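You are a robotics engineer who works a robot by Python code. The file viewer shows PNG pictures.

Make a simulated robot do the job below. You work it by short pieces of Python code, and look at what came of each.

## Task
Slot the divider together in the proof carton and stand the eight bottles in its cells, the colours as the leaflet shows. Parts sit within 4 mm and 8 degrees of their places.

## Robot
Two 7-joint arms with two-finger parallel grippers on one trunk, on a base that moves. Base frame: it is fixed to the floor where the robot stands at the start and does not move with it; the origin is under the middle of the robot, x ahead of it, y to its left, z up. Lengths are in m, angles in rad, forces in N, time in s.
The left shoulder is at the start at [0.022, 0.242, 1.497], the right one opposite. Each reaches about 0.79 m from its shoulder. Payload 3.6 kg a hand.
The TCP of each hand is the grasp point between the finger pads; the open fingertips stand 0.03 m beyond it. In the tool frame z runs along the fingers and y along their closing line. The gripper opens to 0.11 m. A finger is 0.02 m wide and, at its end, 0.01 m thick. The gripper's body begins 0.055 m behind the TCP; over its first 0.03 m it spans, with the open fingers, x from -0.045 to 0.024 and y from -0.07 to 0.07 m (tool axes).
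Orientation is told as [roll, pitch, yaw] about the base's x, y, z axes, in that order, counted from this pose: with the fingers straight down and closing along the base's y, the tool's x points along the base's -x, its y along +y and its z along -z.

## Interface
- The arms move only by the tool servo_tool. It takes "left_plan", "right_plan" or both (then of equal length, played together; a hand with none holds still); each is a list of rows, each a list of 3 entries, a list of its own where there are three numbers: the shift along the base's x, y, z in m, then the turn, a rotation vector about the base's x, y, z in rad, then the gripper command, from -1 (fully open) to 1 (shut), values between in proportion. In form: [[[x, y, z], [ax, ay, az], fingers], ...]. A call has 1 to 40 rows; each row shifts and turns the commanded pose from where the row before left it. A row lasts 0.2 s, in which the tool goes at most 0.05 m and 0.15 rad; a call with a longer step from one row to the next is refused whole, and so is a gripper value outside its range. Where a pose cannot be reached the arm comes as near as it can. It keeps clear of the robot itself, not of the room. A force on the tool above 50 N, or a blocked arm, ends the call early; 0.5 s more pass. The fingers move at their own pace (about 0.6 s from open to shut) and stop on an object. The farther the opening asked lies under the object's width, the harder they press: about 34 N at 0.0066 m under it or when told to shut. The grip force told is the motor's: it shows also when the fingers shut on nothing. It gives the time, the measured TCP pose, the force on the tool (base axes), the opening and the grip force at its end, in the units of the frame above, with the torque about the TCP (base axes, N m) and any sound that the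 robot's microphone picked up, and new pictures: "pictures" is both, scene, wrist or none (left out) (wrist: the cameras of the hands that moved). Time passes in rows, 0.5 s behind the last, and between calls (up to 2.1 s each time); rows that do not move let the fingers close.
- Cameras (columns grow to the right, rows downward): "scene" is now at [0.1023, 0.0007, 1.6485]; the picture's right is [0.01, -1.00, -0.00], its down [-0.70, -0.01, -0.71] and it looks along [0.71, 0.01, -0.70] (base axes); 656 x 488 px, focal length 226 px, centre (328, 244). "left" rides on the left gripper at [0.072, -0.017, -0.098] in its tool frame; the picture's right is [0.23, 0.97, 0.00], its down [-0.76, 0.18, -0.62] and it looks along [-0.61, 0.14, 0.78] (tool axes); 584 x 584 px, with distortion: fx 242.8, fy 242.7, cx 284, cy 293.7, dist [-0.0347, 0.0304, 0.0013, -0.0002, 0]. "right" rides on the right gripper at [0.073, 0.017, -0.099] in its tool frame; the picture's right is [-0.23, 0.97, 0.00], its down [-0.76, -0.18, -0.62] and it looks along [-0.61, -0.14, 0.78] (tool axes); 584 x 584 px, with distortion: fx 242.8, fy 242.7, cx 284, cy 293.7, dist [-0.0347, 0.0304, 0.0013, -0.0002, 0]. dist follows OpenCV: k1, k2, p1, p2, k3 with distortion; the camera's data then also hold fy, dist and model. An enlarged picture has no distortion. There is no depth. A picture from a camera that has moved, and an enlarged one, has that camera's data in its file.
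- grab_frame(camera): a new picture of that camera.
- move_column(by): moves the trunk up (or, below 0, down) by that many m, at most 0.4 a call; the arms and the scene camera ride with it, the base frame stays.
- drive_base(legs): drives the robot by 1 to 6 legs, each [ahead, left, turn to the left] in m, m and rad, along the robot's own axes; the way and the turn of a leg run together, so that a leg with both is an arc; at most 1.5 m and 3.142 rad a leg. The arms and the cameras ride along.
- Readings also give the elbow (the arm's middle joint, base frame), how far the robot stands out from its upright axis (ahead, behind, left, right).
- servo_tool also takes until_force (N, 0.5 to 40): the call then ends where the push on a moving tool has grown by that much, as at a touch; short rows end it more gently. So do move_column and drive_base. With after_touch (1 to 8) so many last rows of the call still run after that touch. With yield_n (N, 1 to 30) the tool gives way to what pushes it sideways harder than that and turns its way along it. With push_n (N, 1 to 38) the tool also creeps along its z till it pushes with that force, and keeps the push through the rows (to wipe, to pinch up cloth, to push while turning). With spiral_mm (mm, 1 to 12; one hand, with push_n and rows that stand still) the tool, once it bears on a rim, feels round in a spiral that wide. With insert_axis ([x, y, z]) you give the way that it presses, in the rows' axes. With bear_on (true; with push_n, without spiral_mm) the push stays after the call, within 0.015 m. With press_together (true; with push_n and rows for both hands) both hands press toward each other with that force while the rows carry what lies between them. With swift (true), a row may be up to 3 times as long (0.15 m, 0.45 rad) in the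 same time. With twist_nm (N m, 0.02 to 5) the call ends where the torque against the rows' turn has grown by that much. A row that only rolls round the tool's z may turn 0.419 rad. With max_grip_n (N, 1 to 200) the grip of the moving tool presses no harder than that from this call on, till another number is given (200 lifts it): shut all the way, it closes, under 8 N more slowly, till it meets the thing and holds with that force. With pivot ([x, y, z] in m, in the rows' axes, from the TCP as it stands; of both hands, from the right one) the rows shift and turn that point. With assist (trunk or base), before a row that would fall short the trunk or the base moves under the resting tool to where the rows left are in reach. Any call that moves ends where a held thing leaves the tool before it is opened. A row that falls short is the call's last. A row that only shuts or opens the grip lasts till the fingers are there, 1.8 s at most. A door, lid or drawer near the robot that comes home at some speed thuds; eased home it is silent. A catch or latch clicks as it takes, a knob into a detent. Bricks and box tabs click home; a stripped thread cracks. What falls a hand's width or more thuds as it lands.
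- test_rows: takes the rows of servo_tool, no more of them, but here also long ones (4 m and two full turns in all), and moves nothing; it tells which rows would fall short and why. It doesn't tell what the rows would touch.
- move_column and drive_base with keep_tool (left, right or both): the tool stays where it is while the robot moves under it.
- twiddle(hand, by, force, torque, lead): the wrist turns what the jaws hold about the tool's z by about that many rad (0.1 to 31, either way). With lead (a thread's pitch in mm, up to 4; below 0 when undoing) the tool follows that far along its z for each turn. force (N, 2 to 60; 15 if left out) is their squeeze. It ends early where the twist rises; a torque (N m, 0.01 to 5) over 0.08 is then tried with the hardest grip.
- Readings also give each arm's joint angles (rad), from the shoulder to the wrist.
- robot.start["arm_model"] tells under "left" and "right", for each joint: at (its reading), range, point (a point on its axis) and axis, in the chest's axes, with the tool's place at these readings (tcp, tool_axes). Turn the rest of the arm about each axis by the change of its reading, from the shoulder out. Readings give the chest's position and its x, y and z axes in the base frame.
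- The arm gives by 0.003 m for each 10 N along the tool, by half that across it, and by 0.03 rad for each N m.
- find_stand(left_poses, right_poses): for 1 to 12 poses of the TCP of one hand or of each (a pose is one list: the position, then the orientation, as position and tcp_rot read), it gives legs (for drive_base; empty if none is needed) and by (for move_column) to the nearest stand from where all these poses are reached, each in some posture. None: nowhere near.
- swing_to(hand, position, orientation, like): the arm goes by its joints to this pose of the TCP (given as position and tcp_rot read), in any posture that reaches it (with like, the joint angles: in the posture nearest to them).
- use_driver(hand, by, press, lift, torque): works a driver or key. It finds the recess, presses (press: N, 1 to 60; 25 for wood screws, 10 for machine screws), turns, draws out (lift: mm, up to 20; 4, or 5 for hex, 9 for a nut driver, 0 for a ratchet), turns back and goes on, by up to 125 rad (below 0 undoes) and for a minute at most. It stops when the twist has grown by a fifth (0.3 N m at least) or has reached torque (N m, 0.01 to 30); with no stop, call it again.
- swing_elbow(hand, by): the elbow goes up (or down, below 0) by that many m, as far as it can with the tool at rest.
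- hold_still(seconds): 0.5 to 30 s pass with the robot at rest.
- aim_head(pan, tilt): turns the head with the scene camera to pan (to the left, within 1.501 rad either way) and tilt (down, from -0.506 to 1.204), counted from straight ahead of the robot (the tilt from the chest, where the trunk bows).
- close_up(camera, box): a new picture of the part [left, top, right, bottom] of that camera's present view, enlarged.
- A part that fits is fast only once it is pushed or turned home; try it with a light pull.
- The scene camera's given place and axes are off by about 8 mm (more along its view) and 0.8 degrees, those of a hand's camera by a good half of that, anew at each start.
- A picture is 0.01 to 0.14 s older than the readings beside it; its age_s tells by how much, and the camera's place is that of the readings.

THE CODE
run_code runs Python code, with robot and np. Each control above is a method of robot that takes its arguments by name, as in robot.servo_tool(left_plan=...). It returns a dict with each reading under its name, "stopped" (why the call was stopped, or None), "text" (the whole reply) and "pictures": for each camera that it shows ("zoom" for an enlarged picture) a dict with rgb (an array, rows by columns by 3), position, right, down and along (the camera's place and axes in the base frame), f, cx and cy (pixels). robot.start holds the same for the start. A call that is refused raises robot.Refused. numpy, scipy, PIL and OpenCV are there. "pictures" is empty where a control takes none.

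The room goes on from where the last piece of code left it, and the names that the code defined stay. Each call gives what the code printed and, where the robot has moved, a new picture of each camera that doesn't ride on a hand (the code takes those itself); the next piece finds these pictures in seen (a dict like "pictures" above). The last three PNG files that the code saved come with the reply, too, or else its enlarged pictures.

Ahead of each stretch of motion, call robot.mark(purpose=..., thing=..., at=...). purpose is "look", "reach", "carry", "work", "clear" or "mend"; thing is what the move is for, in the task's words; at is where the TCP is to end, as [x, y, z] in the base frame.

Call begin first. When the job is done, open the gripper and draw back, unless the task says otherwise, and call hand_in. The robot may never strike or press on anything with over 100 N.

Request:
begin()

```text
The code runs in /workdir/runs/start0.
t: 0.0
left_position: [0.4341, 0.1901, 1.0558]
left_tcp_rot: [0.0, 0.0, -0.001]
left_force: [0.2, 0.0, -0.4]
left_ft_torque: [0.04, 0.0, -0.01]
left_width: 0.1099
left_finger_force: 0.0
left_joint angles: [0.328, -0.145, 0.007, 1.466, 0.658, -2.241, 0.81]
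left_elbow: [0.1461, 0.1968, 1.2148]
right_position: [0.3773, -0.1649, 1.0906]
right_tcp_rot: [0.001, 0.0, -0.001]
right_force: [-0.4, -0.5, -0.2]
right_ft_torque: [0.0, 0.01, 0.01]
right_width: 0.1098
right_finger_force: 0.0
right_joint angles: [1.117, 0.658, -1.686, 1.782, -2.47, 1.517, -2.37]
right_elbow: [0.2591, -0.407, 1.3762]
trunk travel left (down, up): [-0.61, 0.153]
robot x, y, heading: [-0.002, 0.0026, -0.0]
stands out: [0.494, 0.27, 0.302, 0.476]
chest position: [0.0038, -0.0005, 1.4955]
chest axes: [[1.0, 0.0, -0.0063], [0.0, 1.0, 0.0001], [0.0063, -0.0001, 1.0]]
head pan, tilt: [0.009, 0.782]
at 0 s; pictures: scene
```

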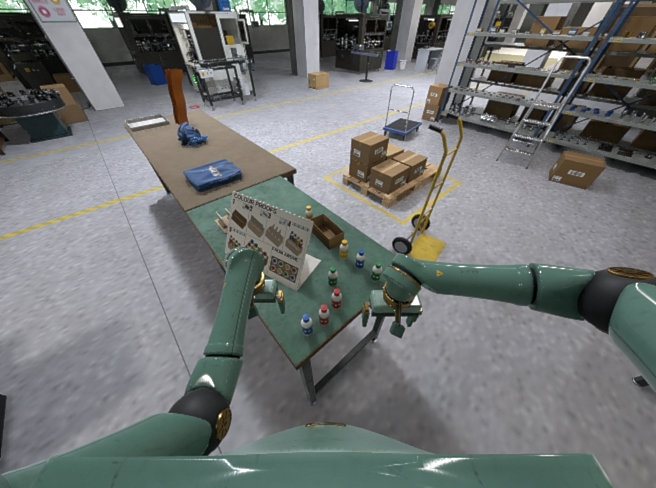

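```python
from PIL import Image
import cv2, json
def save(p,name):
    Image.fromarray(p['rgb'].astype(np.uint8)).save(name)
print(robot.start.keys())
print(robot.start['text'])
print(robot.start['arm_model'])
r=robot.close_up(camera='scene',box=[200,170,420,370]); z=r['pictures']['zoom']; print(z['rgb'].shape,{k:v for k,v in z.items() if k!='rgb'}); save(z,'a.png')
r=robot.close_up(camera='scene',box=[215,185,325,295]); z=r['pictures']['zoom']; save(z,'b.png')
```

```text
dict_keys(['stopped', 'text', 't', 'left_position', 'left_tcp_rot', 'left_force', 'left_ft_torque', 'left_width', 'left_finger_force', 'left_joint angles', 'left_elbow', 'right_position', 'right_tcp_rot', 'right_force', 'right_ft_torque', 'right_width', 'right_finger_force', 'right_joint angles', 'right_elbow', 'trunk travel left (down, up)', 'robot x, y, heading', 'stands out', 'chest position', 'chest axes', 'head pan, tilt', 'pictures', 'arm_model'])
t: 0.0
left_position: [0.4341, 0.1901, 1.0558]
left_tcp_rot: [0.0, 0.0, -0.001]
left_force: [0.2, 0.0, -0.4]
left_ft_torque: [0.04, 0.0, -0.01]
left_width: 0.1099
left_finger_force: 0.0
left_joint angles: [0.328, -0.145, 0.007, 1.466, 0.658, -2.241, 0.81]
left_elbow: [0.1461, 0.1968, 1.2148]
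right_position: [0.3773, -0.1649, 1.0906]
right_tcp_rot: [0.001, 0.0, -0.001]
right_force: [-0.4, -0.5, -0.2]
right_ft_torque: [0.0, 0.01, 0.01]
right_width: 0.1098
right_finger_force: 0.0
right_joint angles: [1.117, 0.658, -1.686, 1.782, -2.47, 1.517, -2.37]
right_elbow: [0.2591, -0.407, 1.3762]
trunk travel left (down, up): [-0.61, 0.153]
robot x, y, heading: [-0.002, 0.0026, -0.0]
stands out: [0.494, 0.27, 0.302, 0.476]
chest position: [0.0038, -0.0005, 1.4955]
chest axes: [[1.0, 0.0, -0.0063], [0.0, 1.0, 0.0001], [0.0063, -0.0001, 1.0]]
head pan, tilt: [0.009, 0.782]
{'left': {'at': [0.32742, -0.14539, 0.00733, 1.46643, 0.65869, -2.241, 0.81018], 'range': [[-1.15192, 2.96706], [-0.40143, 2.56563], [-2.56563, 2.56563], [0.03491, 2.51327], [-2.86234, 2.86234], [-2.86234, 2.86234], [-3.00197, 3.00197]], 'point': [[0.0194, 0.1738, 0.0002], [0.0194, 0.2418, 0.0002], [0.0493, 0.2282, -0.0874], [0.1465, 0.1968, -0.2827], [0.2427, 0.1918, -0.2904], [0.4337, 0.1903, -0.247], [0.434, 0.1903, -0.302]], 'axis': [[0.0, -1.0, 0.0001], [0.9467, 0.0, 0.322], [-0.3186, 0.145, 0.9367], [-0.0397, -0.9894, 0.1397], [-0.9751, 0.0078, -0.2217], [-0.6305, -0.5968, 0.4963], [-0.0063, 0.0001, 1.0]], 'slides': [False, False, False, False, False, False, False], 'tcp': [0.4348, 0.1903, -0.437], 'tool_axes': [[-1.0, 0.0002, -0.0063], [0.0002, 1.0, -0.0001], [0.0063, -0.0001, -1.0]]}, 'right': {'at': [1.11701, 0.65851, -1.68616, 1.78216, -2.46912, 1.51652, -2.36963], 'range': [[-1.15192, 2.96706], [-0.40143, 2.56563], [-2.56563, 2.56563], [0.03491, 2.51327], [-2.86234, 2.86234], [-2.86234, 2.86234], [-3.00197, 3.00197]], 'point': [[0.0194, -0.1736, 0.0003], [0.0194, -0.2416, 0.0003], [0.086, -0.2989, -0.0322], [0.2557, -0.4096, -0.1186], [0.31, -0.3397, -0.1574], [0.3757, -0.1641, -0.2139], [0.3761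, -0.1641, -0.2689]], 'axis': [[0.0, -1.0, 0.0001], [-0.438, -0.0001, -0.899], [0.711, -0.612, -0.3464], [0.4985, 0.0911, 0.8621], [0.3358, 0.8965, -0.2889], [-0.6008, 0.6205, -0.504], [0.0062, -0.0001, -1.0]], 'slides': [False, False, False, False, False, False, False], 'tcp': [0.3769, -0.1641, -0.4039], 'tool_axes': [[-1.0, 0.0002, -0.0062], [0.0002, 1.0, -0.0001], [0.0062, -0.0001, -1.0]]}}
(488, 656, 3) {'position': array([1.0230e-01, 7.0000e-04, 1.6485e+00]), 'right': array([ 9.4e-03, -1.0e+00, -1.0e-04]), 'down': array([-0.705 , -0.0066, -0.7092]), 'along': array([ 0.7091,  0.0067, -0.705 ]), 'f': 552.4, 'cx': 371.9, 'cy': 180.6, 'age_s': 0.038}
at 0 s; pictures: a.png, b.png
```

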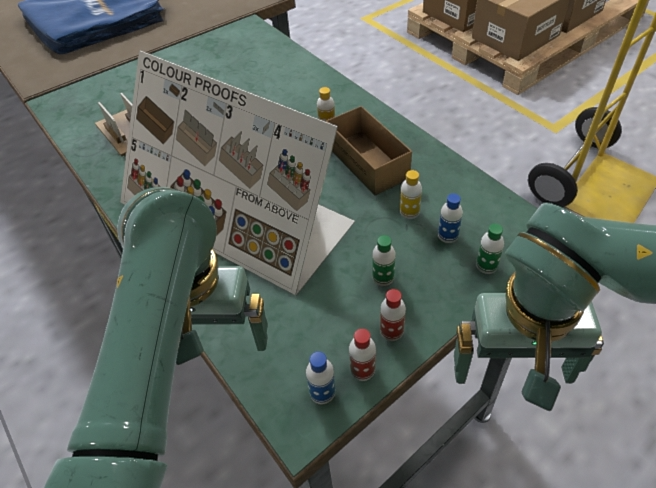

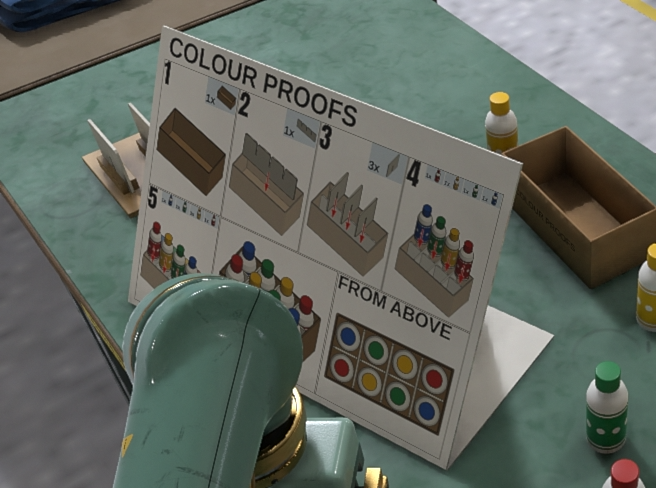

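```python
def cu(cam,box,name):
    r=robot.close_up(camera=cam,box=box); z=r['pictures']['zoom']; save(z,name); return z
z1=cu('scene',[228,188,284,244],'a.png')
z2=cu('scene',[258,235,314,291],'b.png')
z3=cu('scene',[296,200,356,260],'c.png')
```

```text
at 0 s; pictures: a.png, b.png, c.png
```

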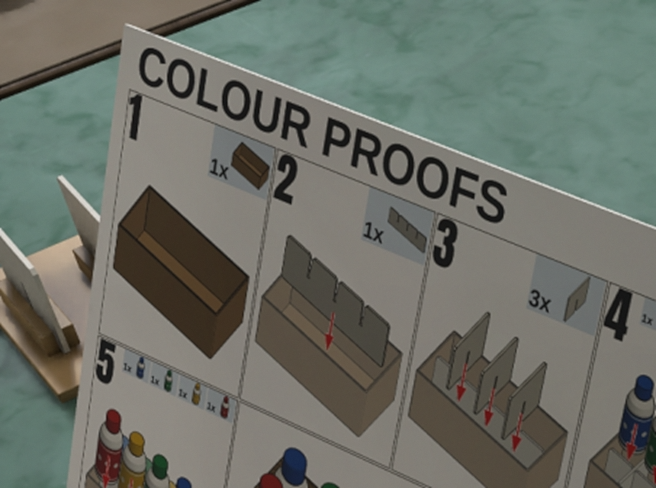

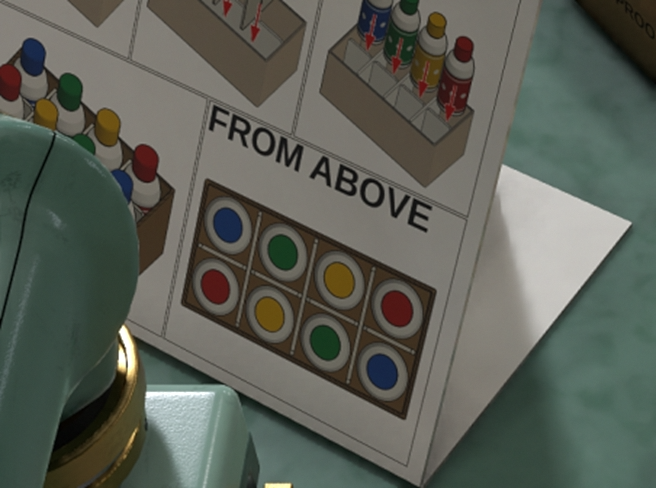

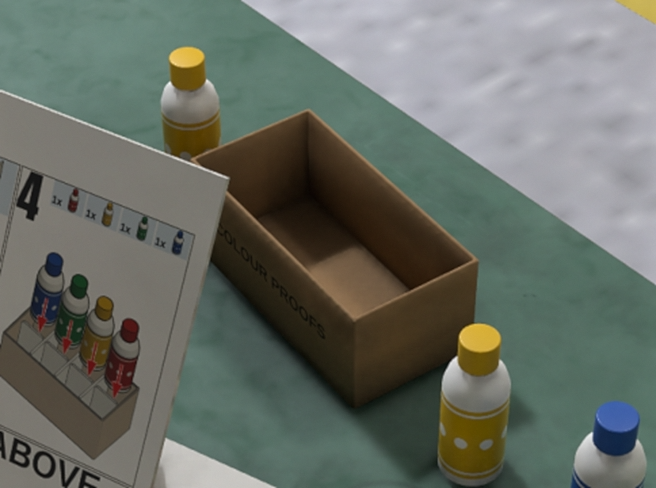

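```python
L0=robot.grab_frame(camera='left')['pictures']['left']; save(L0,'a.png')
R0=robot.grab_frame(camera='right')['pictures']['right']; save(R0,'b.png')
S0=robot.grab_frame(camera='scene')['pictures']['scene']
print({k:v for k,v in L0.items() if k!='rgb'})
Image.fromarray(S0['rgb']).resize((1312,976),Image.LANCZOS).save('c.png')
```

```text
{'position': array([0.3636, 0.1742, 1.1539]), 'right': array([-2.275e-01,  9.738e-01,  5.000e-04]), 'down': array([0.7619, 0.1776, 0.6228]), 'along': array([ 0.6064,  0.1419, -0.7824]), 'f': 242.8, 'cx': 284.0, 'cy': 293.7, 'fy': 242.7, 'dist': array([-0.0347,  0.0304,  0.0013, -0.0002,  0.    ]), 'model': 'radial', 'age_s': 0.04}
at 0 s; pictures: a.png, b.png, c.png
```

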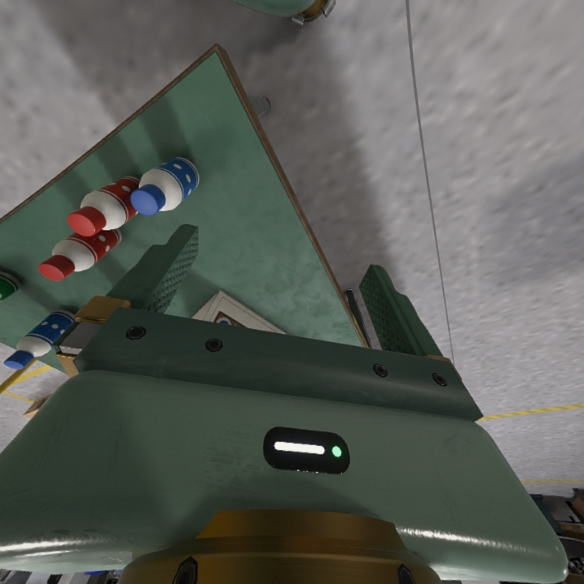

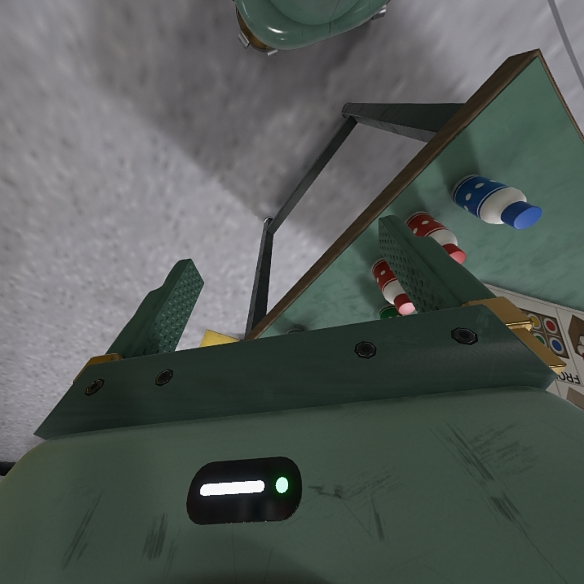

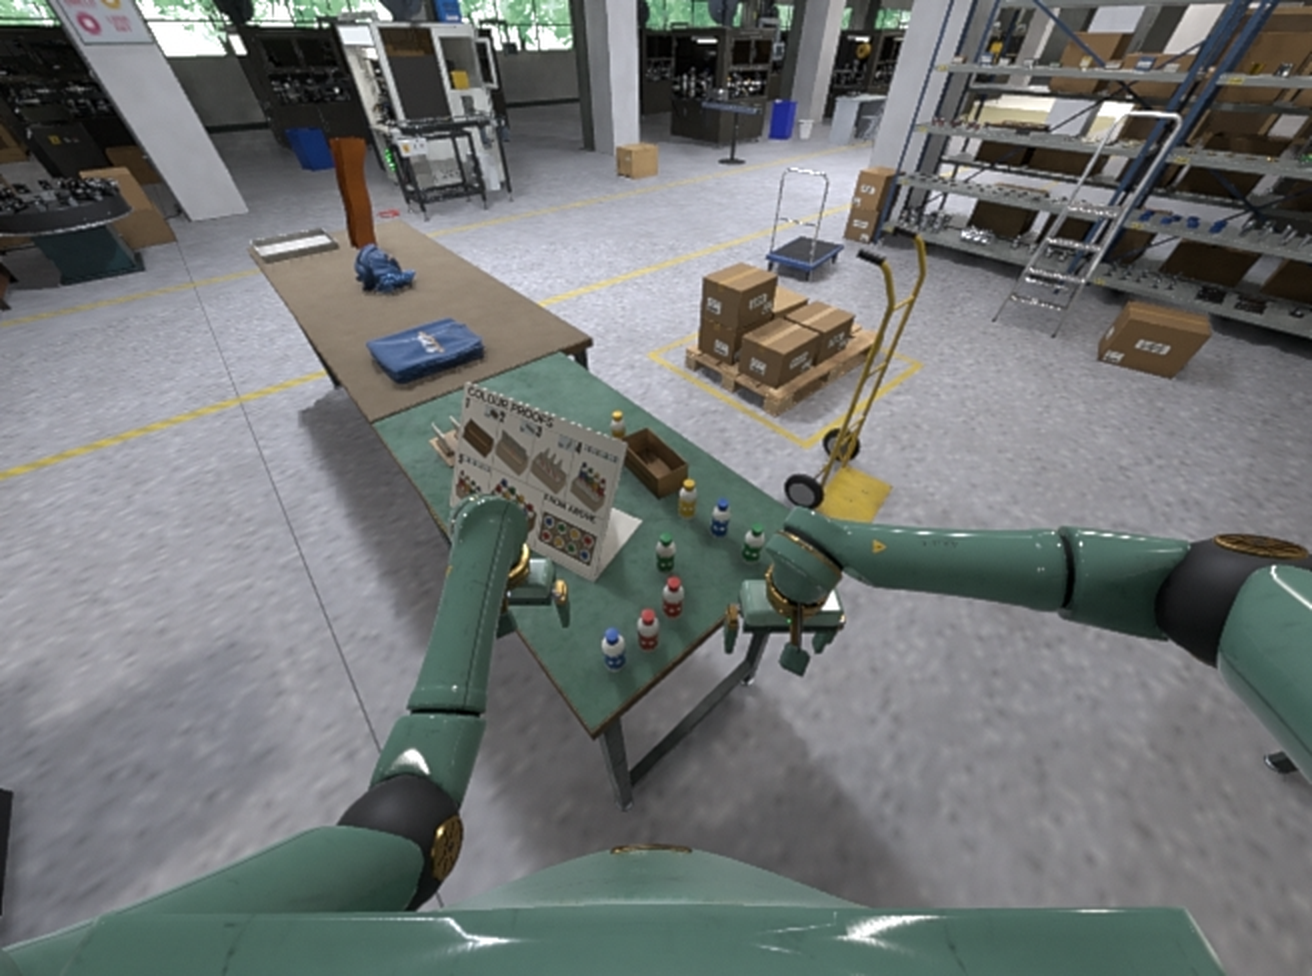

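```python
def ray(p,u,v):
    if 'dist' in p and p.get('dist') is not None and np.any(p['dist']):
        K=np.array([[p['f'],0,p['cx']],[0,p.get('fy',p['f']),p['cy']],[0,0,1]])
        x,y=cv2.undistortPointsIter(np.array([[[u,v]]],float),K,np.array(p['dist'],float),None,None,(3,100,1e-10))[0,0]
    else:
        x,y=(u-p['cx'])/p['f'],(v-p['cy'])/p.get('fy',p['f'])
    d=np.array(p['along'])+x*np.array(p['right'])+y*np.array(p['down'])
    return np.array(p['position'],float),d/np.linalg.norm(d)
def onz(p,u,v,z):
    o,d=ray(p,u,v); return o+d*(z-o[2])/d[2]
def tri(*obs):
    A=np.zeros((3,3));b=np.zeros(3);rs=[]
    for p,u,v in obs:
        o,d=ray(p,u,v);M=np.eye(3)-np.outer(d,d);A+=M;b+=M@o;rs.append((o,M))
    X=np.linalg.solve(A,b)
    return X,[round(float(np.linalg.norm(M@(X-o))),4) for o,M in rs]
def proj(p,X):
    X=np.atleast_2d(X)-np.array(p['position'])
    c=np.stack([X@p['right'],X@p['down'],X@p['along']],1)
    if 'dist' in p and p.get('dist') is not None and np.any(p['dist']):
        K=np.array([[p['f'],0,p['cx']],[0,p.get('fy',p['f']),p['cy']],[0,0,1]])
        return cv2.projectPoints(c,np.zeros(3),np.zeros(3),K,np.array(p['dist'],float))[0][:,0]
    return np.stack([p['cx']+p['f']*c[:,0]/c[:,2],p['cy']+p.get('fy',p['f'])*c[:,1]/c[:,2]],1)
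np.set_printoptions(precision=4,suppress=True)
print(tri((S0,297,367),(L0,218,48),(R0,538,53)))
print('blue cap',tri((S0,306,317),(L0,144,202),(R0,528,217)))
print('red cap',tri((S0,324,308),(L0,82,224)))
```

```text
(array([0.3373, 0.1059, 0.8449]), [0.0047, 0.0035, 0.007])
blue cap (array([0.4547, 0.0759, 0.9497]), [0.0067, 0.0015, 0.0054])
red cap (array([0.4913, 0.0179, 0.9485]), [0.0043, 0.0043])
at 0 s; pictures: none, as the robot has not moved
```

```python
def ortho(p,z,x0,x1,y0,y1,s):
    # image: up=+x, left=+y
    xs=np.arange(x1,x0,-s); ys=np.arange(y1,y0,-s)
    X,Y=np.meshgrid(xs,ys,indexing='ij')
    P=np.stack([X.ravel(),Y.ravel(),np.full(X.size,z)],1)
    uv=proj(p,P).reshape(X.shape+(2,)).astype(np.float32)
    dep=((P-p['position'])@p['along']).reshape(X.shape)
    im=cv2.remap(p['rgb'],uv[...,0],uv[...,1],cv2.INTER_CUBIC)
    im[dep<=0.01]=0
    return im
im=ortho(S0,0.85,0,1.8,-0.8,1.0,0.002).copy()
for x in np.arange(0,1.81,0.2):
    r_=int((1.8-x)/0.002); cv2.line(im,(0,r_),(899,r_),(255,255,0),1); cv2.putText(im,'%.1f'%x,(2,r_-2),0,0.4,(255,255,0))
for y in np.arange(-0.8,1.01,0.2):
    c_=int((1.0-y)/0.002); cv2.line(im,(c_,0),(c_,899),(255,255,0),1); cv2.putText(im,'%.1f'%y,(c_+2,12),0,0.4,(255,255,0))
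Image.fromarray(im).save('a.png')
im=ortho(S0,0.0,-0.5,3.5,-2.5,1.5,0.004).copy()
for x in np.arange(-0.5,3.51,0.5):
    r_=int((3.5-x)/0.004); cv2.line(im,(0,r_),(999,r_),(255,255,0),1); cv2.putText(im,'%.1f'%x,(2,r_-2),0,0.4,(255,255,0))
for y in np.arange(-2.5,1.51,0.5):
    c_=int((1.5-y)/0.004); cv2.line(im,(c_,0),(c_,999),(255,255,0),1); cv2.putText(im,'%.1f'%y,(c_+2,12),0,0.4,(255,255,0))
Image.fromarray(im).save('b.png')
for n,u,v in [('near',297,367),('left far',187,211),('right far',281,176),('carton',331,249)]:
    print(n,onz(S0,u,v,0.85))
```

```text
near [0.3402 0.1033 0.85  ]
left far [1.1722 0.8375 0.85  ]
right far [1.5937 0.3517 0.85  ]
carton [ 0.8709 -0.0067  0.85  ]
at 0 s; pictures: a.png, b.png
```

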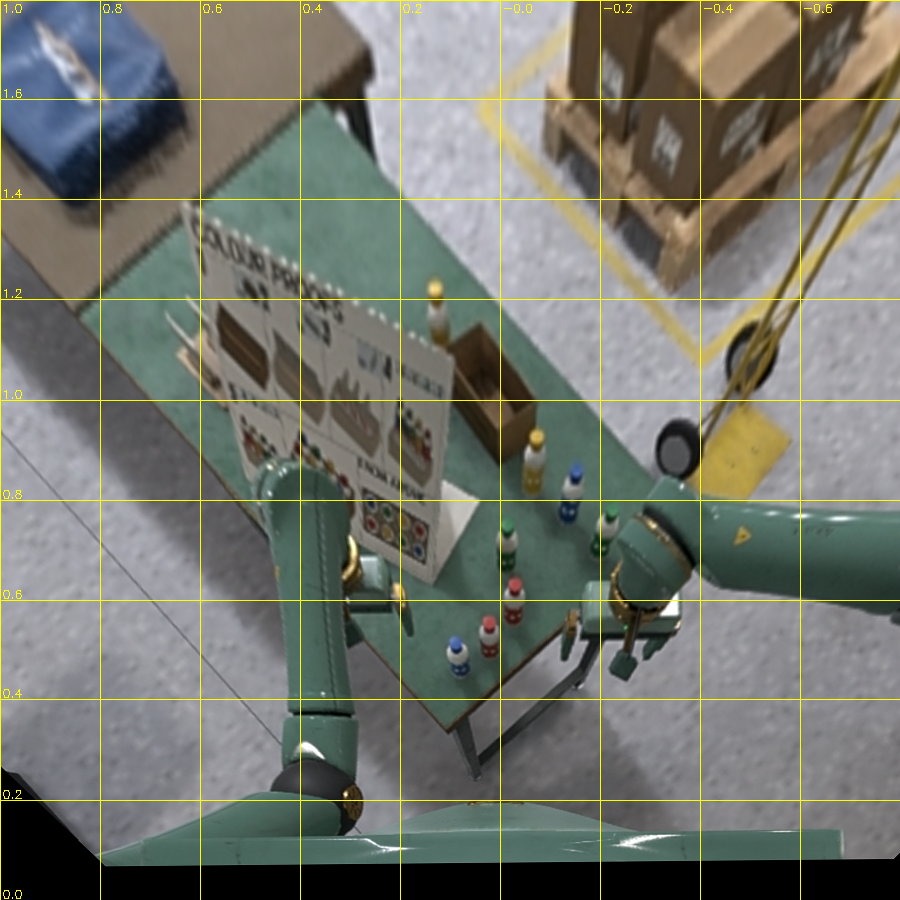

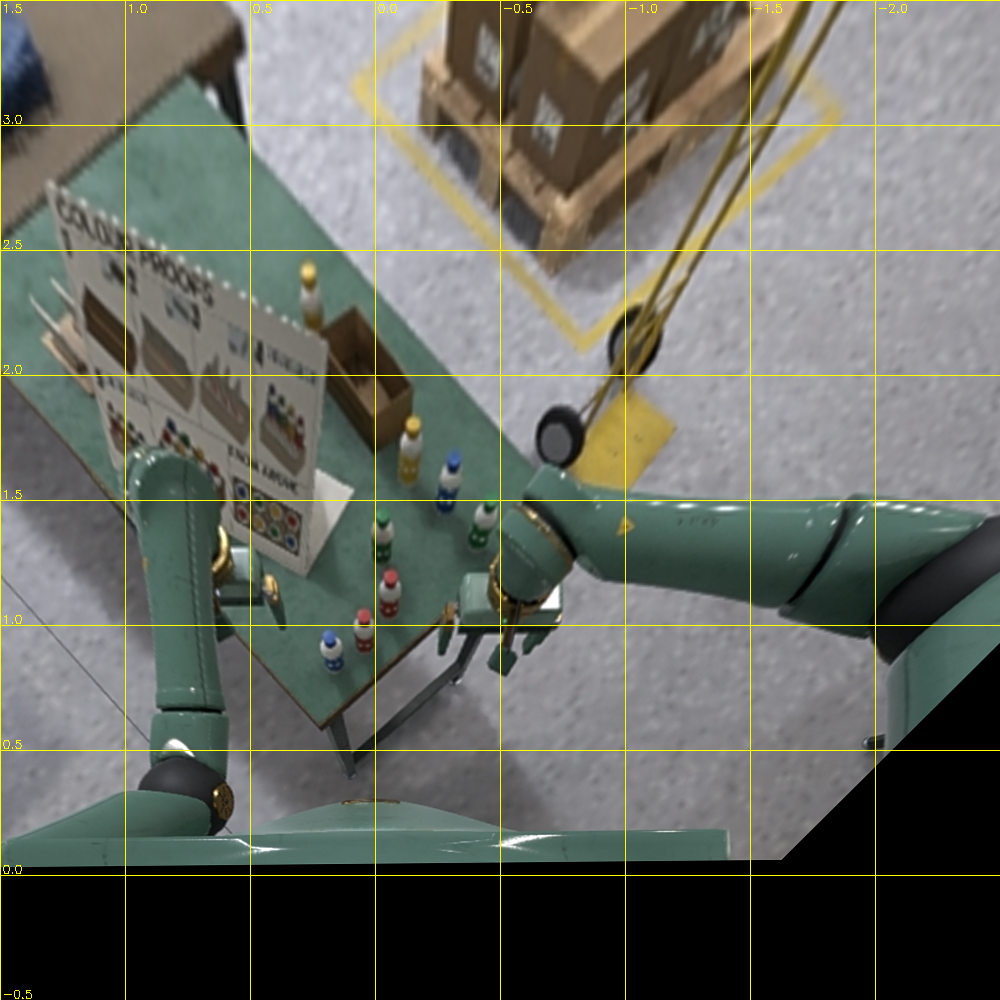

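```python
A0=np.array([0.340,0.103]); U=np.array([0.75,0.6614]); V=np.array([0.6614,-0.75])
def st(X): d=np.array(X[:2])-A0; return np.array([d@U,d@V])
def xy(s,t): return A0+s*U+t*V
for n,u,v in [('blue',306,317),('red',324,308),('red',337,292),('green',333,269),('green',378,265),('blue',361,251),('yel',344,241),('yel',309,207)]:
    X=onz(S0,u,v,0.95); print(n,X,st(X))
for pose in [[0.97,0.03,0.95,0,0,2.29],[1.05,0.58,0.93,0,0,2.29],[1.05,0.58,0.93,0,0,-0.85],[0.455,0.076,0.95,0,0,2.29],[2.0,0,0.95,0,0,0],[-1,-1,0.95,0,0,0]]:
    for h in ('left','right'):
        try:
            r=robot.find_stand(**{h+'_poses':[pose]}); print(h,pose,r['text'])
        except Exception as e: print(e)
z1=cu('scene',[205,195,255,245],'a.png')
z1=cu('right',[180,0,440,200],'b.png')
z1=cu('scene',[230,280,400,420],'c.png')
```

```text
blue [0.4621 0.0768 0.95  ] [0.0742 0.1004]
red [0.4954 0.0181 0.95  ] [0.0604 0.1665]
red [ 0.5596 -0.0274  0.95  ] [0.0784 0.2431]
green [ 0.6654 -0.0137  0.95  ] [0.1669 0.3027]
green [ 0.6875 -0.1939  0.95  ] [0.0642 0.4525]
blue [ 0.764  -0.1331  0.95  ] [0.1619 0.4575]
yel [ 0.8244 -0.0634  0.95  ] [0.2532 0.4452]
yel [1.0788 0.1094 0.95  ] [0.5583 0.4838]
left [0.97, 0.03, 0.95, 0, 0, 2.29] legs: [[0.375, -0.375, 0.0], [0.0, 0.0, -0.262]]
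by: -0.4
right [0.97, 0.03, 0.95, 0, 0, 2.29] legs: [[0.525, 0.375, 0.0]]
by: -0.2
left [1.05, 0.58, 0.93, 0, 0, 2.29] legs: [[0.525, 0.45, 0.0]]
by: -0.3
right [1.05, 0.58, 0.93, 0, 0, 2.29] legs: [[0.675, 0.525, 0.0]]
by: -0.2
left [1.05, 0.58, 0.93, 0, 0, -0.85] legs: [[0.525, 0.45, 0.0]]
by: -0.3
right [1.05, 0.58, 0.93, 0, 0, -0.85] legs: [[0.675, 0.525, 0.0]]
by: -0.2
left [0.455, 0.076, 0.95, 0, 0, 2.29] legs: []
by: -0.2
right [0.455, 0.076, 0.95, 0, 0, 2.29] legs: []
by: -0.4
left [2.0, 0, 0.95, 0, 0, 0] legs: [[1.2, -0.15, 0.0], [0.0, 0.0, -1.047]]
by: -0.4
right [2.0, 0, 0.95, 0, 0, 0] legs: [[1.2, -0.15, 0.0], [0.0, 0.0, 1.571]]
by: -0.3
left [-1, -1, 0.95, 0, 0, 0] legs: [[-0.45, -0.675, 0.0], [0.0, 0.0, 1.571]]
by: -0.2
right [-1, -1, 0.95, 0, 0, 0] legs: [[-0.6, -0.525, 0.0], [0.0, 0.0, -0.262]]
by: -0.2
at 0 s; pictures: scene, a.png, b.png, c.png
```

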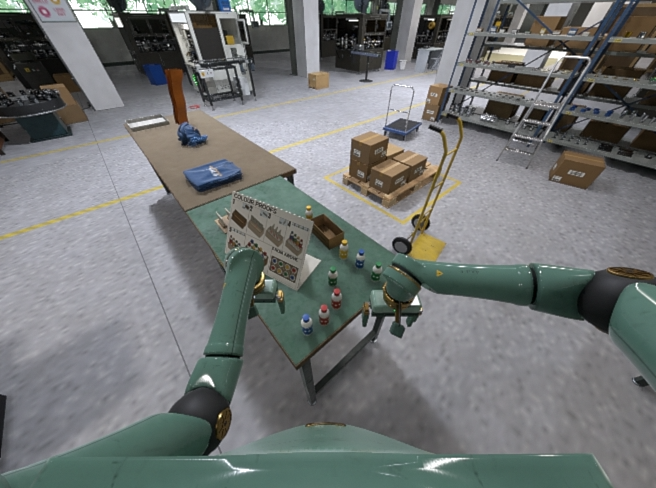

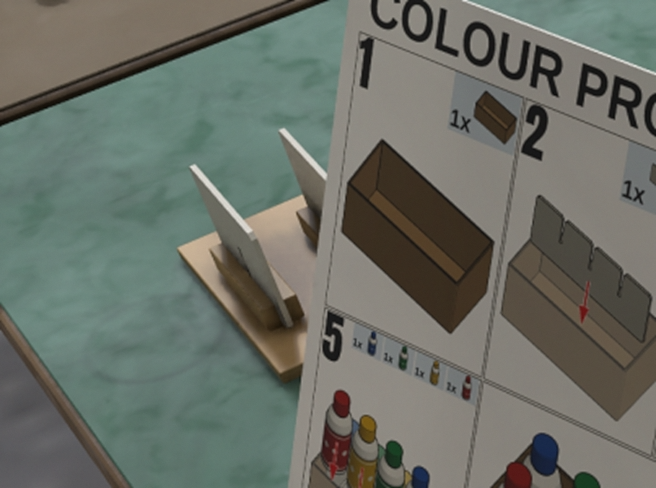

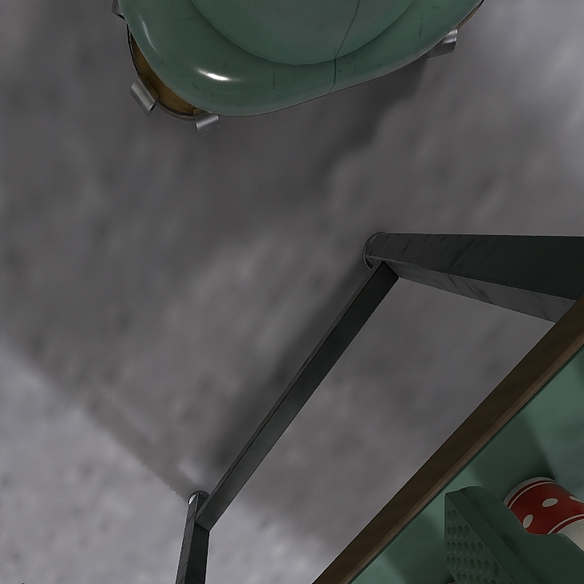

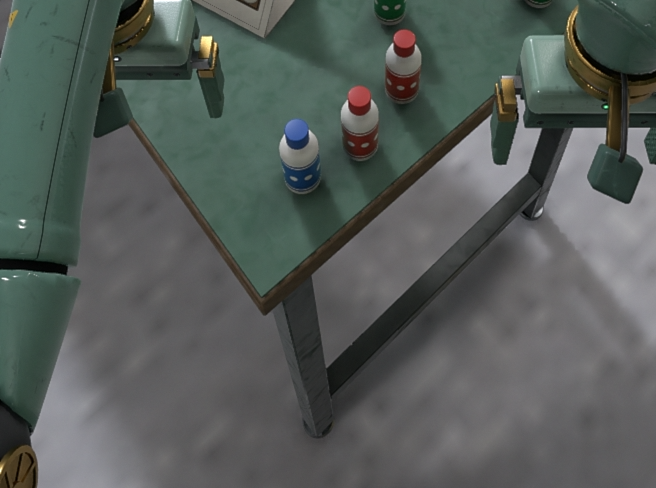

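```python
from scipy.spatial.transform import Rotation as Rot
from scipy.optimize import least_squares
import pickle
AM=robot.start['arm_model']
def fk(h,q,full=False):
    m=AM[h]; R=np.eye(3); t=np.zeros(3); pts=[]
    for i in range(7):
        a=np.array(m['axis'][i]);a=a/np.linalg.norm(a); p=np.array(m['point'][i])
        pts.append(R@p+t)
        Ri=Rot.from_rotvec(a*(q[i]-m['at'][i])).as_matrix()
        t=t+R@(p-Ri@p); R=R@Ri
    P=R@np.array(m['tcp'])+t; T=R@np.array(m['tool_axes']).T
    return (P,T,np.array(pts)) if full else (P,T)
R00=np.diag([-1.,1,-1])
def rpy2R(r): return Rot.from_euler('xyz',r).as_matrix()@R00
def R2rpy(R): return Rot.from_matrix(R@R00.T).as_euler('xyz')
for h in AM:
    P,T,pts=fk(h,AM[h]['at'],True); print(h,np.linalg.norm(pts[3]-pts[1]),np.linalg.norm(pts[5]-pts[3]),np.linalg.norm(P-pts[5]))
    for q4 in (0.035,0.2,0.4,0.6,0.8,1.0,2.5):
        q=np.array(AM[h]['at']);q[3]=q4;P,T,pts=fk(h,q,True);print(q4,round(np.linalg.norm(pts[5]-pts[1]),3),end='; ')
    P,T,pts=fk(h,np.zeros(7),True);print(P,T,pts)
V0={}
for n,b in dict(carton=[296,200,356,260],b1=[290,280,360,340],b2=[320,230,400,290],leaf=[215,185,325,295],rack=[205,195,255,245],legs=[280,300,400,410]).items():
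    V0[n]=robot.close_up(camera='scene',box=b)['pictures']['zoom']
save(V0['legs'],'a.png')
print('leg feet',st(onz(S0,313.5,403,0)),st(onz(S0,374.5,340,0)),st(onz(R0,346,108,0)),st(onz(R0,268,221,0)))
for u,v in [(240,42),(272,54),(300,47),(330,37),(384,13)]: print('base',onz(R0,u,v,0.05),onz(R0,u,v,0.2))
for u,v in [(402,254),(413,258),(435,258),(445,244)]: print('truck',onz(S0,u,v,0),st(onz(S0,u,v,0)))
```

```text
left 0.31338765132021396 0.2894832983092462 0.19000318418384468
0.035 0.601; 0.2 0.603; 0.4 0.6; 0.6 0.591; 0.8 0.575; 1.0 0.555; 2.5 0.246; [ 0.0198  0.2417 -0.7898] [[-1.      0.      0.0006]
 [ 0.      1.     -0.    ]
 [-0.0006 -0.     -1.    ]] [[ 0.0194  0.1738  0.0002]
 [ 0.0194  0.2418  0.0002]
 [ 0.0195  0.2418 -0.0934]
 [ 0.0488  0.2418 -0.3118]
 [ 0.0197  0.2417 -0.404 ]
 [ 0.0198  0.2417 -0.5998]
 [ 0.0198  0.2417 -0.6548]]
right 0.3133670371944056 0.28939996544574775 0.1900037894358952
0.035 0.601; 0.2 0.603; 0.4 0.6; 0.6 0.59; 0.8 0.575; 1.0 0.555; 2.5 0.246; [ 0.0194 -0.2416 -0.7896] [[-1.     -0.0001  0.0004]
 [-0.0001  1.     -0.0001]
 [-0.0004 -0.0001 -1.    ]] [[ 0.0194 -0.1736  0.0003]
 [ 0.0194 -0.2416  0.0003]
 [ 0.0194 -0.2416 -0.0934]
 [ 0.0486 -0.2416 -0.3117]
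 [ 0.0194 -0.2416 -0.4038]
 [ 0.0194 -0.2416 -0.5996]
 [ 0.0194 -0.2416 -0.6546]]
leg feet [0.0333 0.045 ] [0.0422 0.6139] [0.014  0.0332] [0.018  0.5955]
base [ 0.121  -0.2524  0.05  ] [ 0.1451 -0.2384  0.2   ]
base [ 0.17   -0.1566  0.05  ] [ 0.1877 -0.1552  0.2   ]
base [ 0.1757 -0.0619  0.05  ] [ 0.1926 -0.0729  0.2   ]
base [0.1769 0.0371 0.05  ] [0.1937 0.013  0.2   ]
base [0.17   0.2032 0.05  ] [0.1877 0.1573 0.2   ]
truck [ 1.6269 -0.7167  0.    ] [0.4231 1.466 ]
truck [ 1.575  -0.8119  0.    ] [0.3211 1.503 ]
truck [ 1.577  -1.0258  0.    ] [0.1812 1.6647]
truck [ 1.7716 -1.1919  0.    ] [0.2172 1.9181]
at 0 s; pictures: a.png
```

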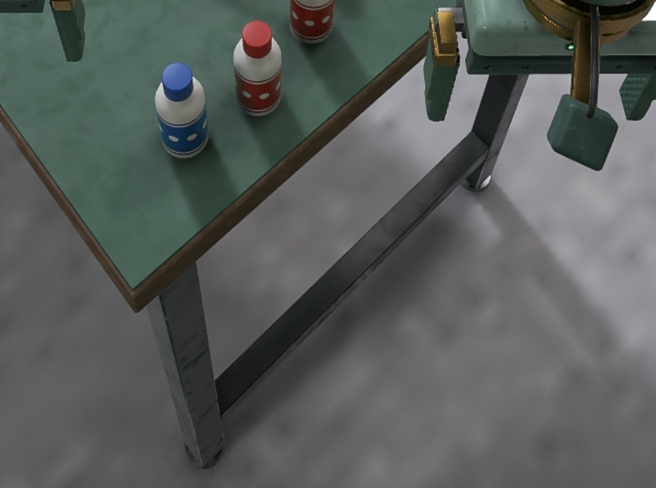

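```python
p=V0['rack']
for n,u,v,z in [('board',179,250,.86),('board',283,372,.86),('s1 bottom',288,326,.86),('s1 top',193,166,.925),('s1 top',251,235,.925),('s2 top',282,129,.925)]: print(n,st(onz(p,u,v,z)))
p=V0['carton']
for n,u,v,z in [('bot',356,406,.85),('top',354,320,.92),('top',477,260,.92),('top',308,110,.92),('top',192,158,.92)]: print(n,st(onz(p,u,v,z)))
p=V0['leaf']
for n,u,v,z in [('bot r',446,470,.85),('bot l',128,302,.85),('foot',553,336,.85),('top r',521,164,1.1),('top l',163,26,1.1)]: print(n,st(onz(p,u,v,z)))
HU=np.arctan2(U[1],U[0])
def leg_to(p0,p1):
    dth=p1[2]-p0[2]; c,s=np.cos(p0[2]),np.sin(p0[2]); d=np.array([[c,s],[-s,c]])@(np.array(p1[:2])-p0[:2])
    if abs(dth)<1e-6: return [d[0],d[1],0.]
    M=np.array([[np.sin(dth),-(1-np.cos(dth))],[1-np.cos(dth),np.sin(dth)]])/dth
    w=np.linalg.solve(M,d); return [float(w[0]),float(w[1]),float(dth)]
def sim(p0,legs,n=40):
    P=[np.array(p0,float)]
    for l in legs:
        for i in range(n):
            x,y,th=P[-1]; tm=th+l[2]/n/2
            P.append(np.array([x+(l[0]*np.cos(tm)-l[1]*np.sin(tm))/n,y+(l[0]*np.sin(tm)+l[1]*np.cos(tm))/n,th+l[2]/n]))
    return np.array(P)
def body(P,b): c,s=np.cos(P[2]),np.sin(P[2]); return np.array([P[0]+c*b[0]-s*b[1],P[1]+s*b[0]+c*b[1]])
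p0=np.array(robot.start['robot x, y, heading'])
w1=np.r_[xy(-0.38,0.72),HU+0.15]; w2=np.r_[xy(0.36,1.02),HU+np.pi/2]
legs=[leg_to(p0,w1),leg_to(w1,w2)];print(legs)
for P in sim(p0,legs)[::6]: print(st(P),round(np.degrees(P[2])),'corner',round(np.linalg.norm(st(P)-[0,0.64]),2),'lh',st(body(P,[.434,.19])),'relbow',st(body(P,[.26,-.47])))
```

```text
board [0.9008 0.0859]
board [0.7631 0.088 ]
s1 bottom [0.7973 0.1054]
s1 top [0.8725 0.1057]
s1 top [0.7939 0.1054]
s2 top [0.8736 0.156 ]
bot [0.3259 0.4236]
top [0.3279 0.4233]
top [0.319  0.5123]
top [0.4962 0.5305]
top [0.5061 0.4433]
bot r [0.238  0.1663]
bot l [0.639  0.0296]
foot [0.3   0.347]
top r [0.2974 0.3166]
top l [0.708  0.1785]
[[0.19743865379914163, -0.8791799014685567, 0.8727058762789364], [0.27793810441709416, -0.8242144625535482, 1.4207963267948966]]
[-0.3229 -0.1509] 0 corner 0.85 lh [ 0.1283 -0.0064] relbow [-0.4388  0.3736]
[-0.38   -0.0285] 8 corner 0.77 lh [0.0862 0.0559] relbow [-0.4264  0.5066]
[-0.4206  0.1003] 15 corner 0.68 lh [0.0526 0.1232] relbow [-0.3968  0.6369]
[-0.4441  0.2333] 23 corner 0.6 lh [0.0281 0.1942] relbow [-0.3504  0.7622]
[-0.4499  0.3683] 30 corner 0.53 lh [0.013  0.2679] relbow [-0.288   0.8804]
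[-0.4382  0.5028] 38 corner 0.46 lh [0.0077 0.3428] relbow [-0.2108  0.9894]
[-0.4089  0.6347] 45 corner 0.41 lh [0.0123 0.4179] relbow [-0.12    1.0874]
[-0.3587  0.7579] 54 corner 0.38 lh [0.023  0.4774] relbow [-0.002   1.1595]
[-0.2796  0.8614] 66 corner 0.36 lh [0.0342 0.5064] relbow [0.154  1.1784]
[-0.1804  0.9457] 78 corner 0.36 lh [0.0512 0.5325] relbow [0.3104 1.1639]
[-0.0656  1.0072] 91 corner 0.37 lh [0.0734 0.5543] relbow [0.4602 1.1166]
[0.0596 1.043 ] 103 corner 0.41 lh [0.0996 0.571 ] relbow [0.5967 1.0387]
[0.1895 1.0516] 115 corner 0.45 lh [0.1288 0.5817] relbow [0.7136 0.9338]
[0.3183 1.0324] 127 corner 0.51 lh [0.1596 0.586 ] relbow [0.8056 0.8064]
at 0 s; pictures: none, as the robot has not moved
```

```python
w1=np.r_[xy(-0.39,0.75),HU+0.15]; w2=np.r_[xy(0.45,1.0),HU+np.pi/2]
legs=[leg_to(p0,w1),leg_to(w1,w2)]
robot.mark(purpose='reach',thing='long divider strip',at=[*map(float,body(w2,[.377,-.165])),1.09])
r=robot.drive_base(legs=legs); print(r['text']); last=r
S1=r['pictures']['scene']; print(st(r['robot x, y, heading']))
Image.fromarray(S1['rgb']).resize((1312,976),Image.LANCZOS).save('a.png')
```

```text
t: 11.0
left_position: [0.8986, -0.1629, 1.0567]
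left_tcp_rot: [0.001, 0.001, 2.294]
left_force: [0.4, -1.1, 0.2]
left_ft_torque: [-0.01, -0.01, -0.02]
left_width: 0.1099
left_finger_force: 0.1
left_joint angles: [0.328, -0.079, -0.072, 1.466, 0.757, -2.253, 0.892]
left_elbow: [1.0697, -0.3958, 1.2095]
right_position: [1.2031, 0.0278, 1.0907]
right_tcp_rot: [-0.002, 0.001, 2.294]
right_force: [-0.2, 0.1, 0.8]
right_ft_torque: [0.0, -0.02, -0.04]
right_width: 0.1098
right_finger_force: 0.1
right_joint angles: [1.117, 0.658, -1.686, 1.782, -2.47, 1.517, -2.37]
right_elbow: [1.466, 0.1033, 1.378]
trunk travel left (down, up): [-0.61, 0.153]
robot x, y, heading: [1.3286, -0.3625, 2.292]
stands out: [0.494, 0.323, 0.3, 0.475]
chest position: [1.3258, -0.3612, 1.4963]
chest axes: [[-0.6612, 0.7502, -0.0061], [-0.7502, -0.6612, -0.0007], [-0.0045, 0.0042, 1.0]]
head pan, tilt: [0.009, 0.782]
cut short: leg 1, 2
[0.4336 1.003 ]
at 11 s; pictures: scene, a.png
```

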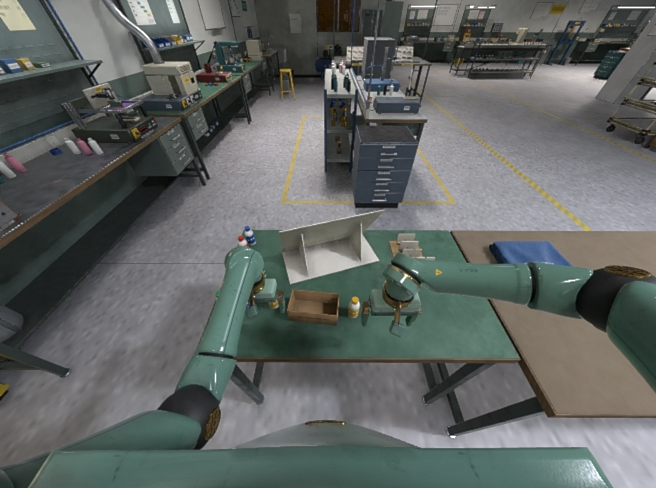

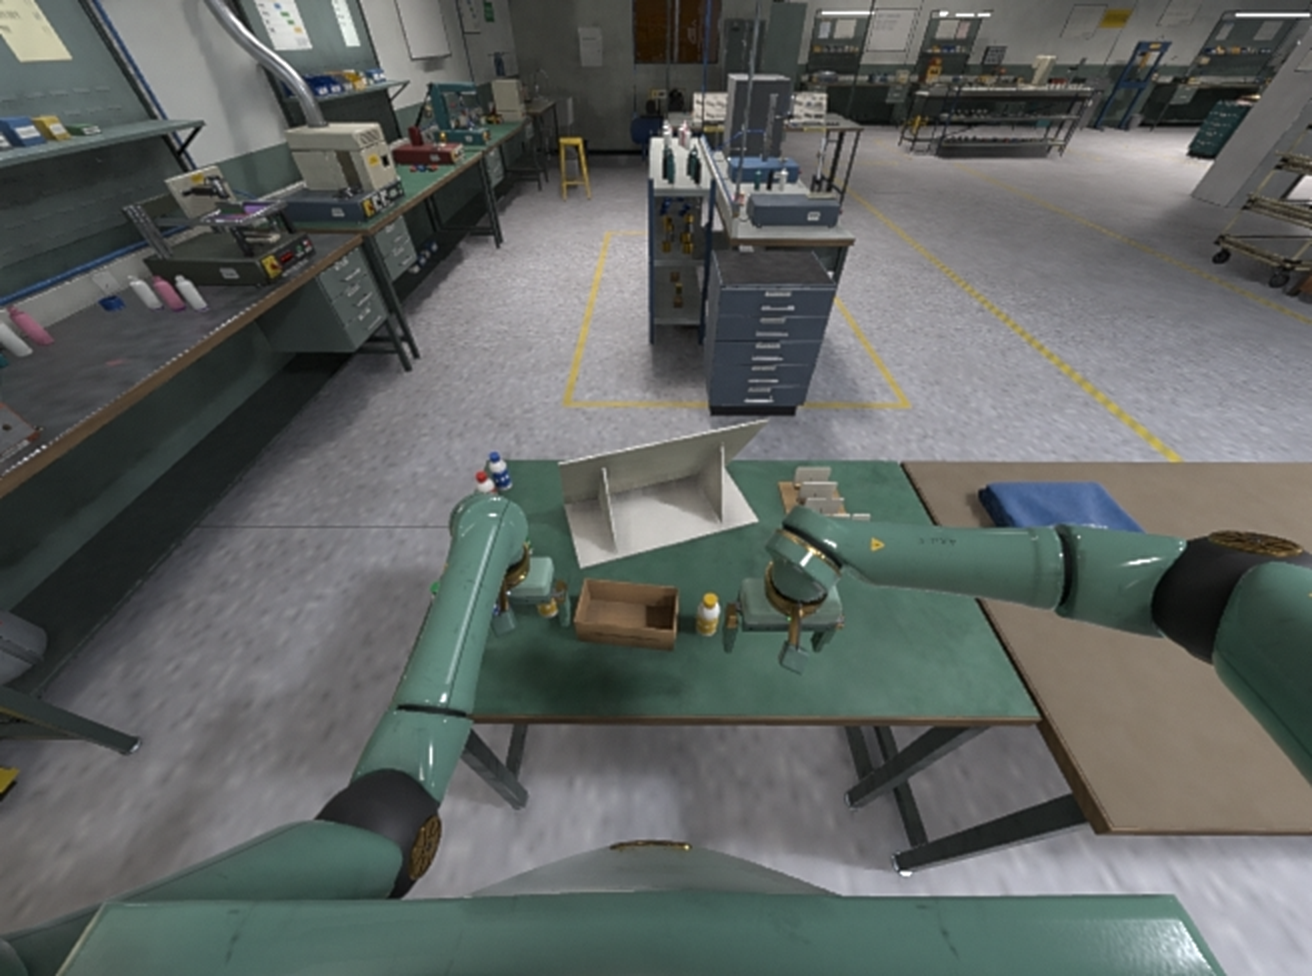

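```python
print(r['stopped'],[k for k in r.keys()])
V1={}
V1['carton']=cu('scene',[280,275,365,335],'a.png')
V1['rack']=cu('scene',[382,222,446,270],'b.png')
V1['leaf']=cu('scene',[270,200,390,290],'c.png')
V1['bot']=robot.close_up(camera='scene',box=[220,215,284,263])['pictures']['zoom']
L1=robot.grab_frame(camera='left')['pictures']['left']; R1=robot.grab_frame(camera='right')['pictures']['right']
```

```text
None ['stopped', 'text', 't', 'left_position', 'left_tcp_rot', 'left_force', 'left_ft_torque', 'left_width', 'left_finger_force', 'left_joint angles', 'left_elbow', 'right_position', 'right_tcp_rot', 'right_force', 'right_ft_torque', 'right_width', 'right_finger_force', 'right_joint angles', 'right_elbow', 'trunk travel left (down, up)', 'robot x, y, heading', 'stands out', 'chest position', 'chest axes', 'head pan, tilt', 'cut short', 'pictures']
at 11 s; pictures: a.png, b.png, c.png
```

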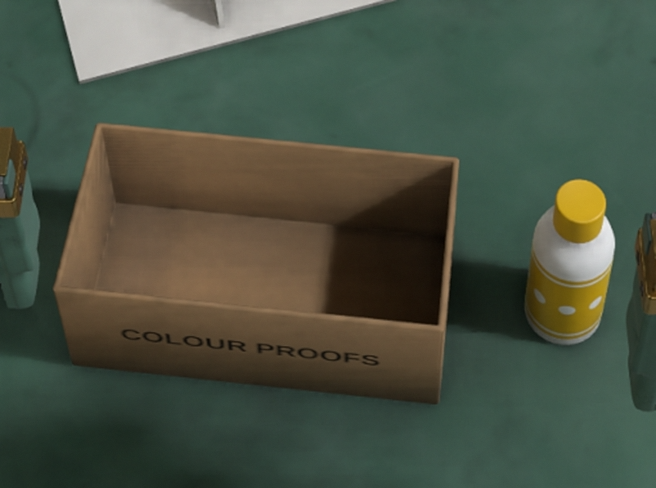

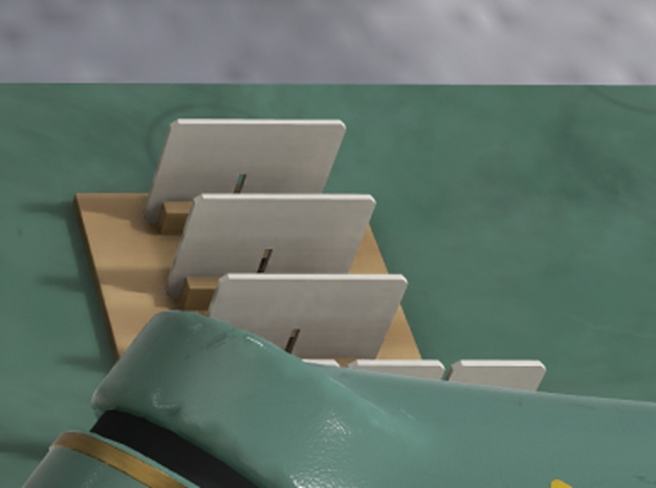

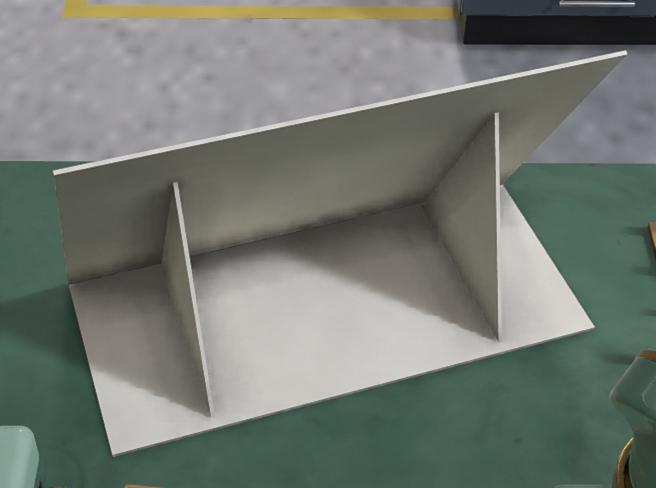

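```python
save(L1,'a.png');save(R1,'b.png');save(V1['bot'],'c.png')
```

```text
at 11 s; pictures: a.png, b.png, c.png
```

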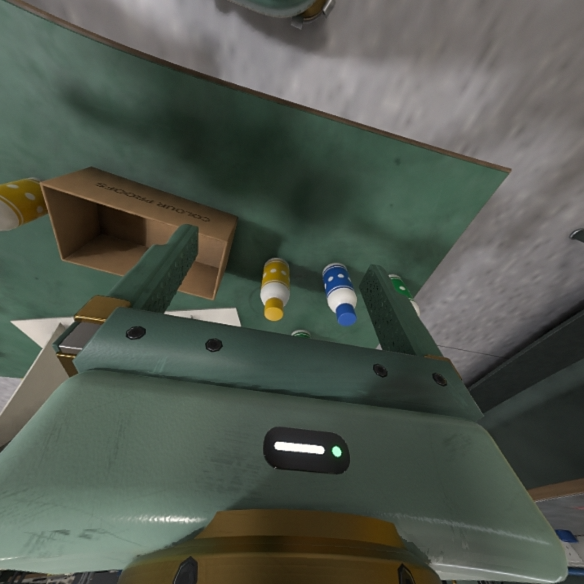

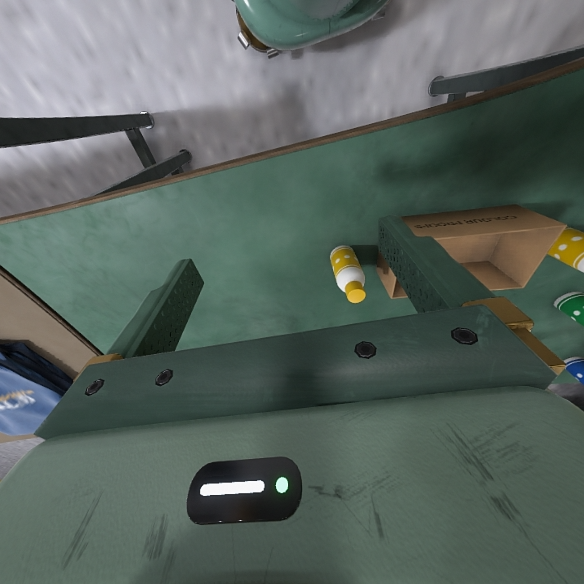

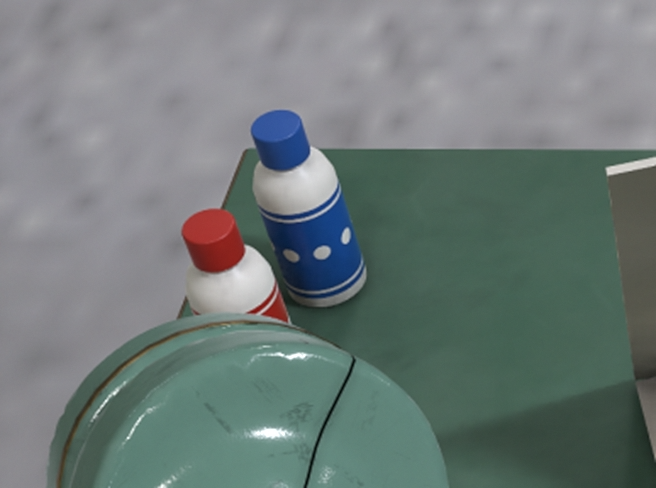

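```python
V1['Lc']=cu('left',[30,130,250,350],'a.png')
V1['Lb']=cu('left',[245,225,385,365],'b.png')
V1['Rc']=cu('right',[320,130,584,394],'c.png')
for k in ('Lc','Rc'): print({a:b for a,b in V1[k].items() if a!='rgb'})
print({a:b for a,b in R1.items() if a!='rgb'})
```

```text
{'position': array([ 0.9577, -0.2053,  1.1542]), 'right': array([-0.5807, -0.8141, -0.001 ]), 'down': array([-0.6376,  0.4541,  0.6223]), 'along': array([-0.5062,  0.3619, -0.7828]), 'f': 637.6, 'cx': 670.1, 'cy': 435.2, 'age_s': 0.026}
{'position': array([ 1.2379, -0.0372,  1.1886]), 'right': array([-0.8812, -0.4728, -0.0016]), 'down': array([-0.3709,  0.6892,  0.6225]), 'along': array([-0.2932,  0.5491, -0.7827]), 'f': 531.3, 'cx': -68.8, 'cy': 362.8, 'age_s': 0.05}
{'position': array([ 1.2379, -0.0372,  1.1886]), 'right': array([-0.8812, -0.4728, -0.0016]), 'down': array([-0.3709,  0.6892,  0.6225]), 'along': array([-0.2932,  0.5491, -0.7827]), 'f': 242.8, 'cx': 284.0, 'cy': 293.7, 'fy': 242.7, 'dist': array([-0.0347,  0.0304,  0.0013, -0.0002,  0.    ]), 'model': 'radial', 'age_s': 0.05}
at 11 s; pictures: a.png, b.png, c.png
```

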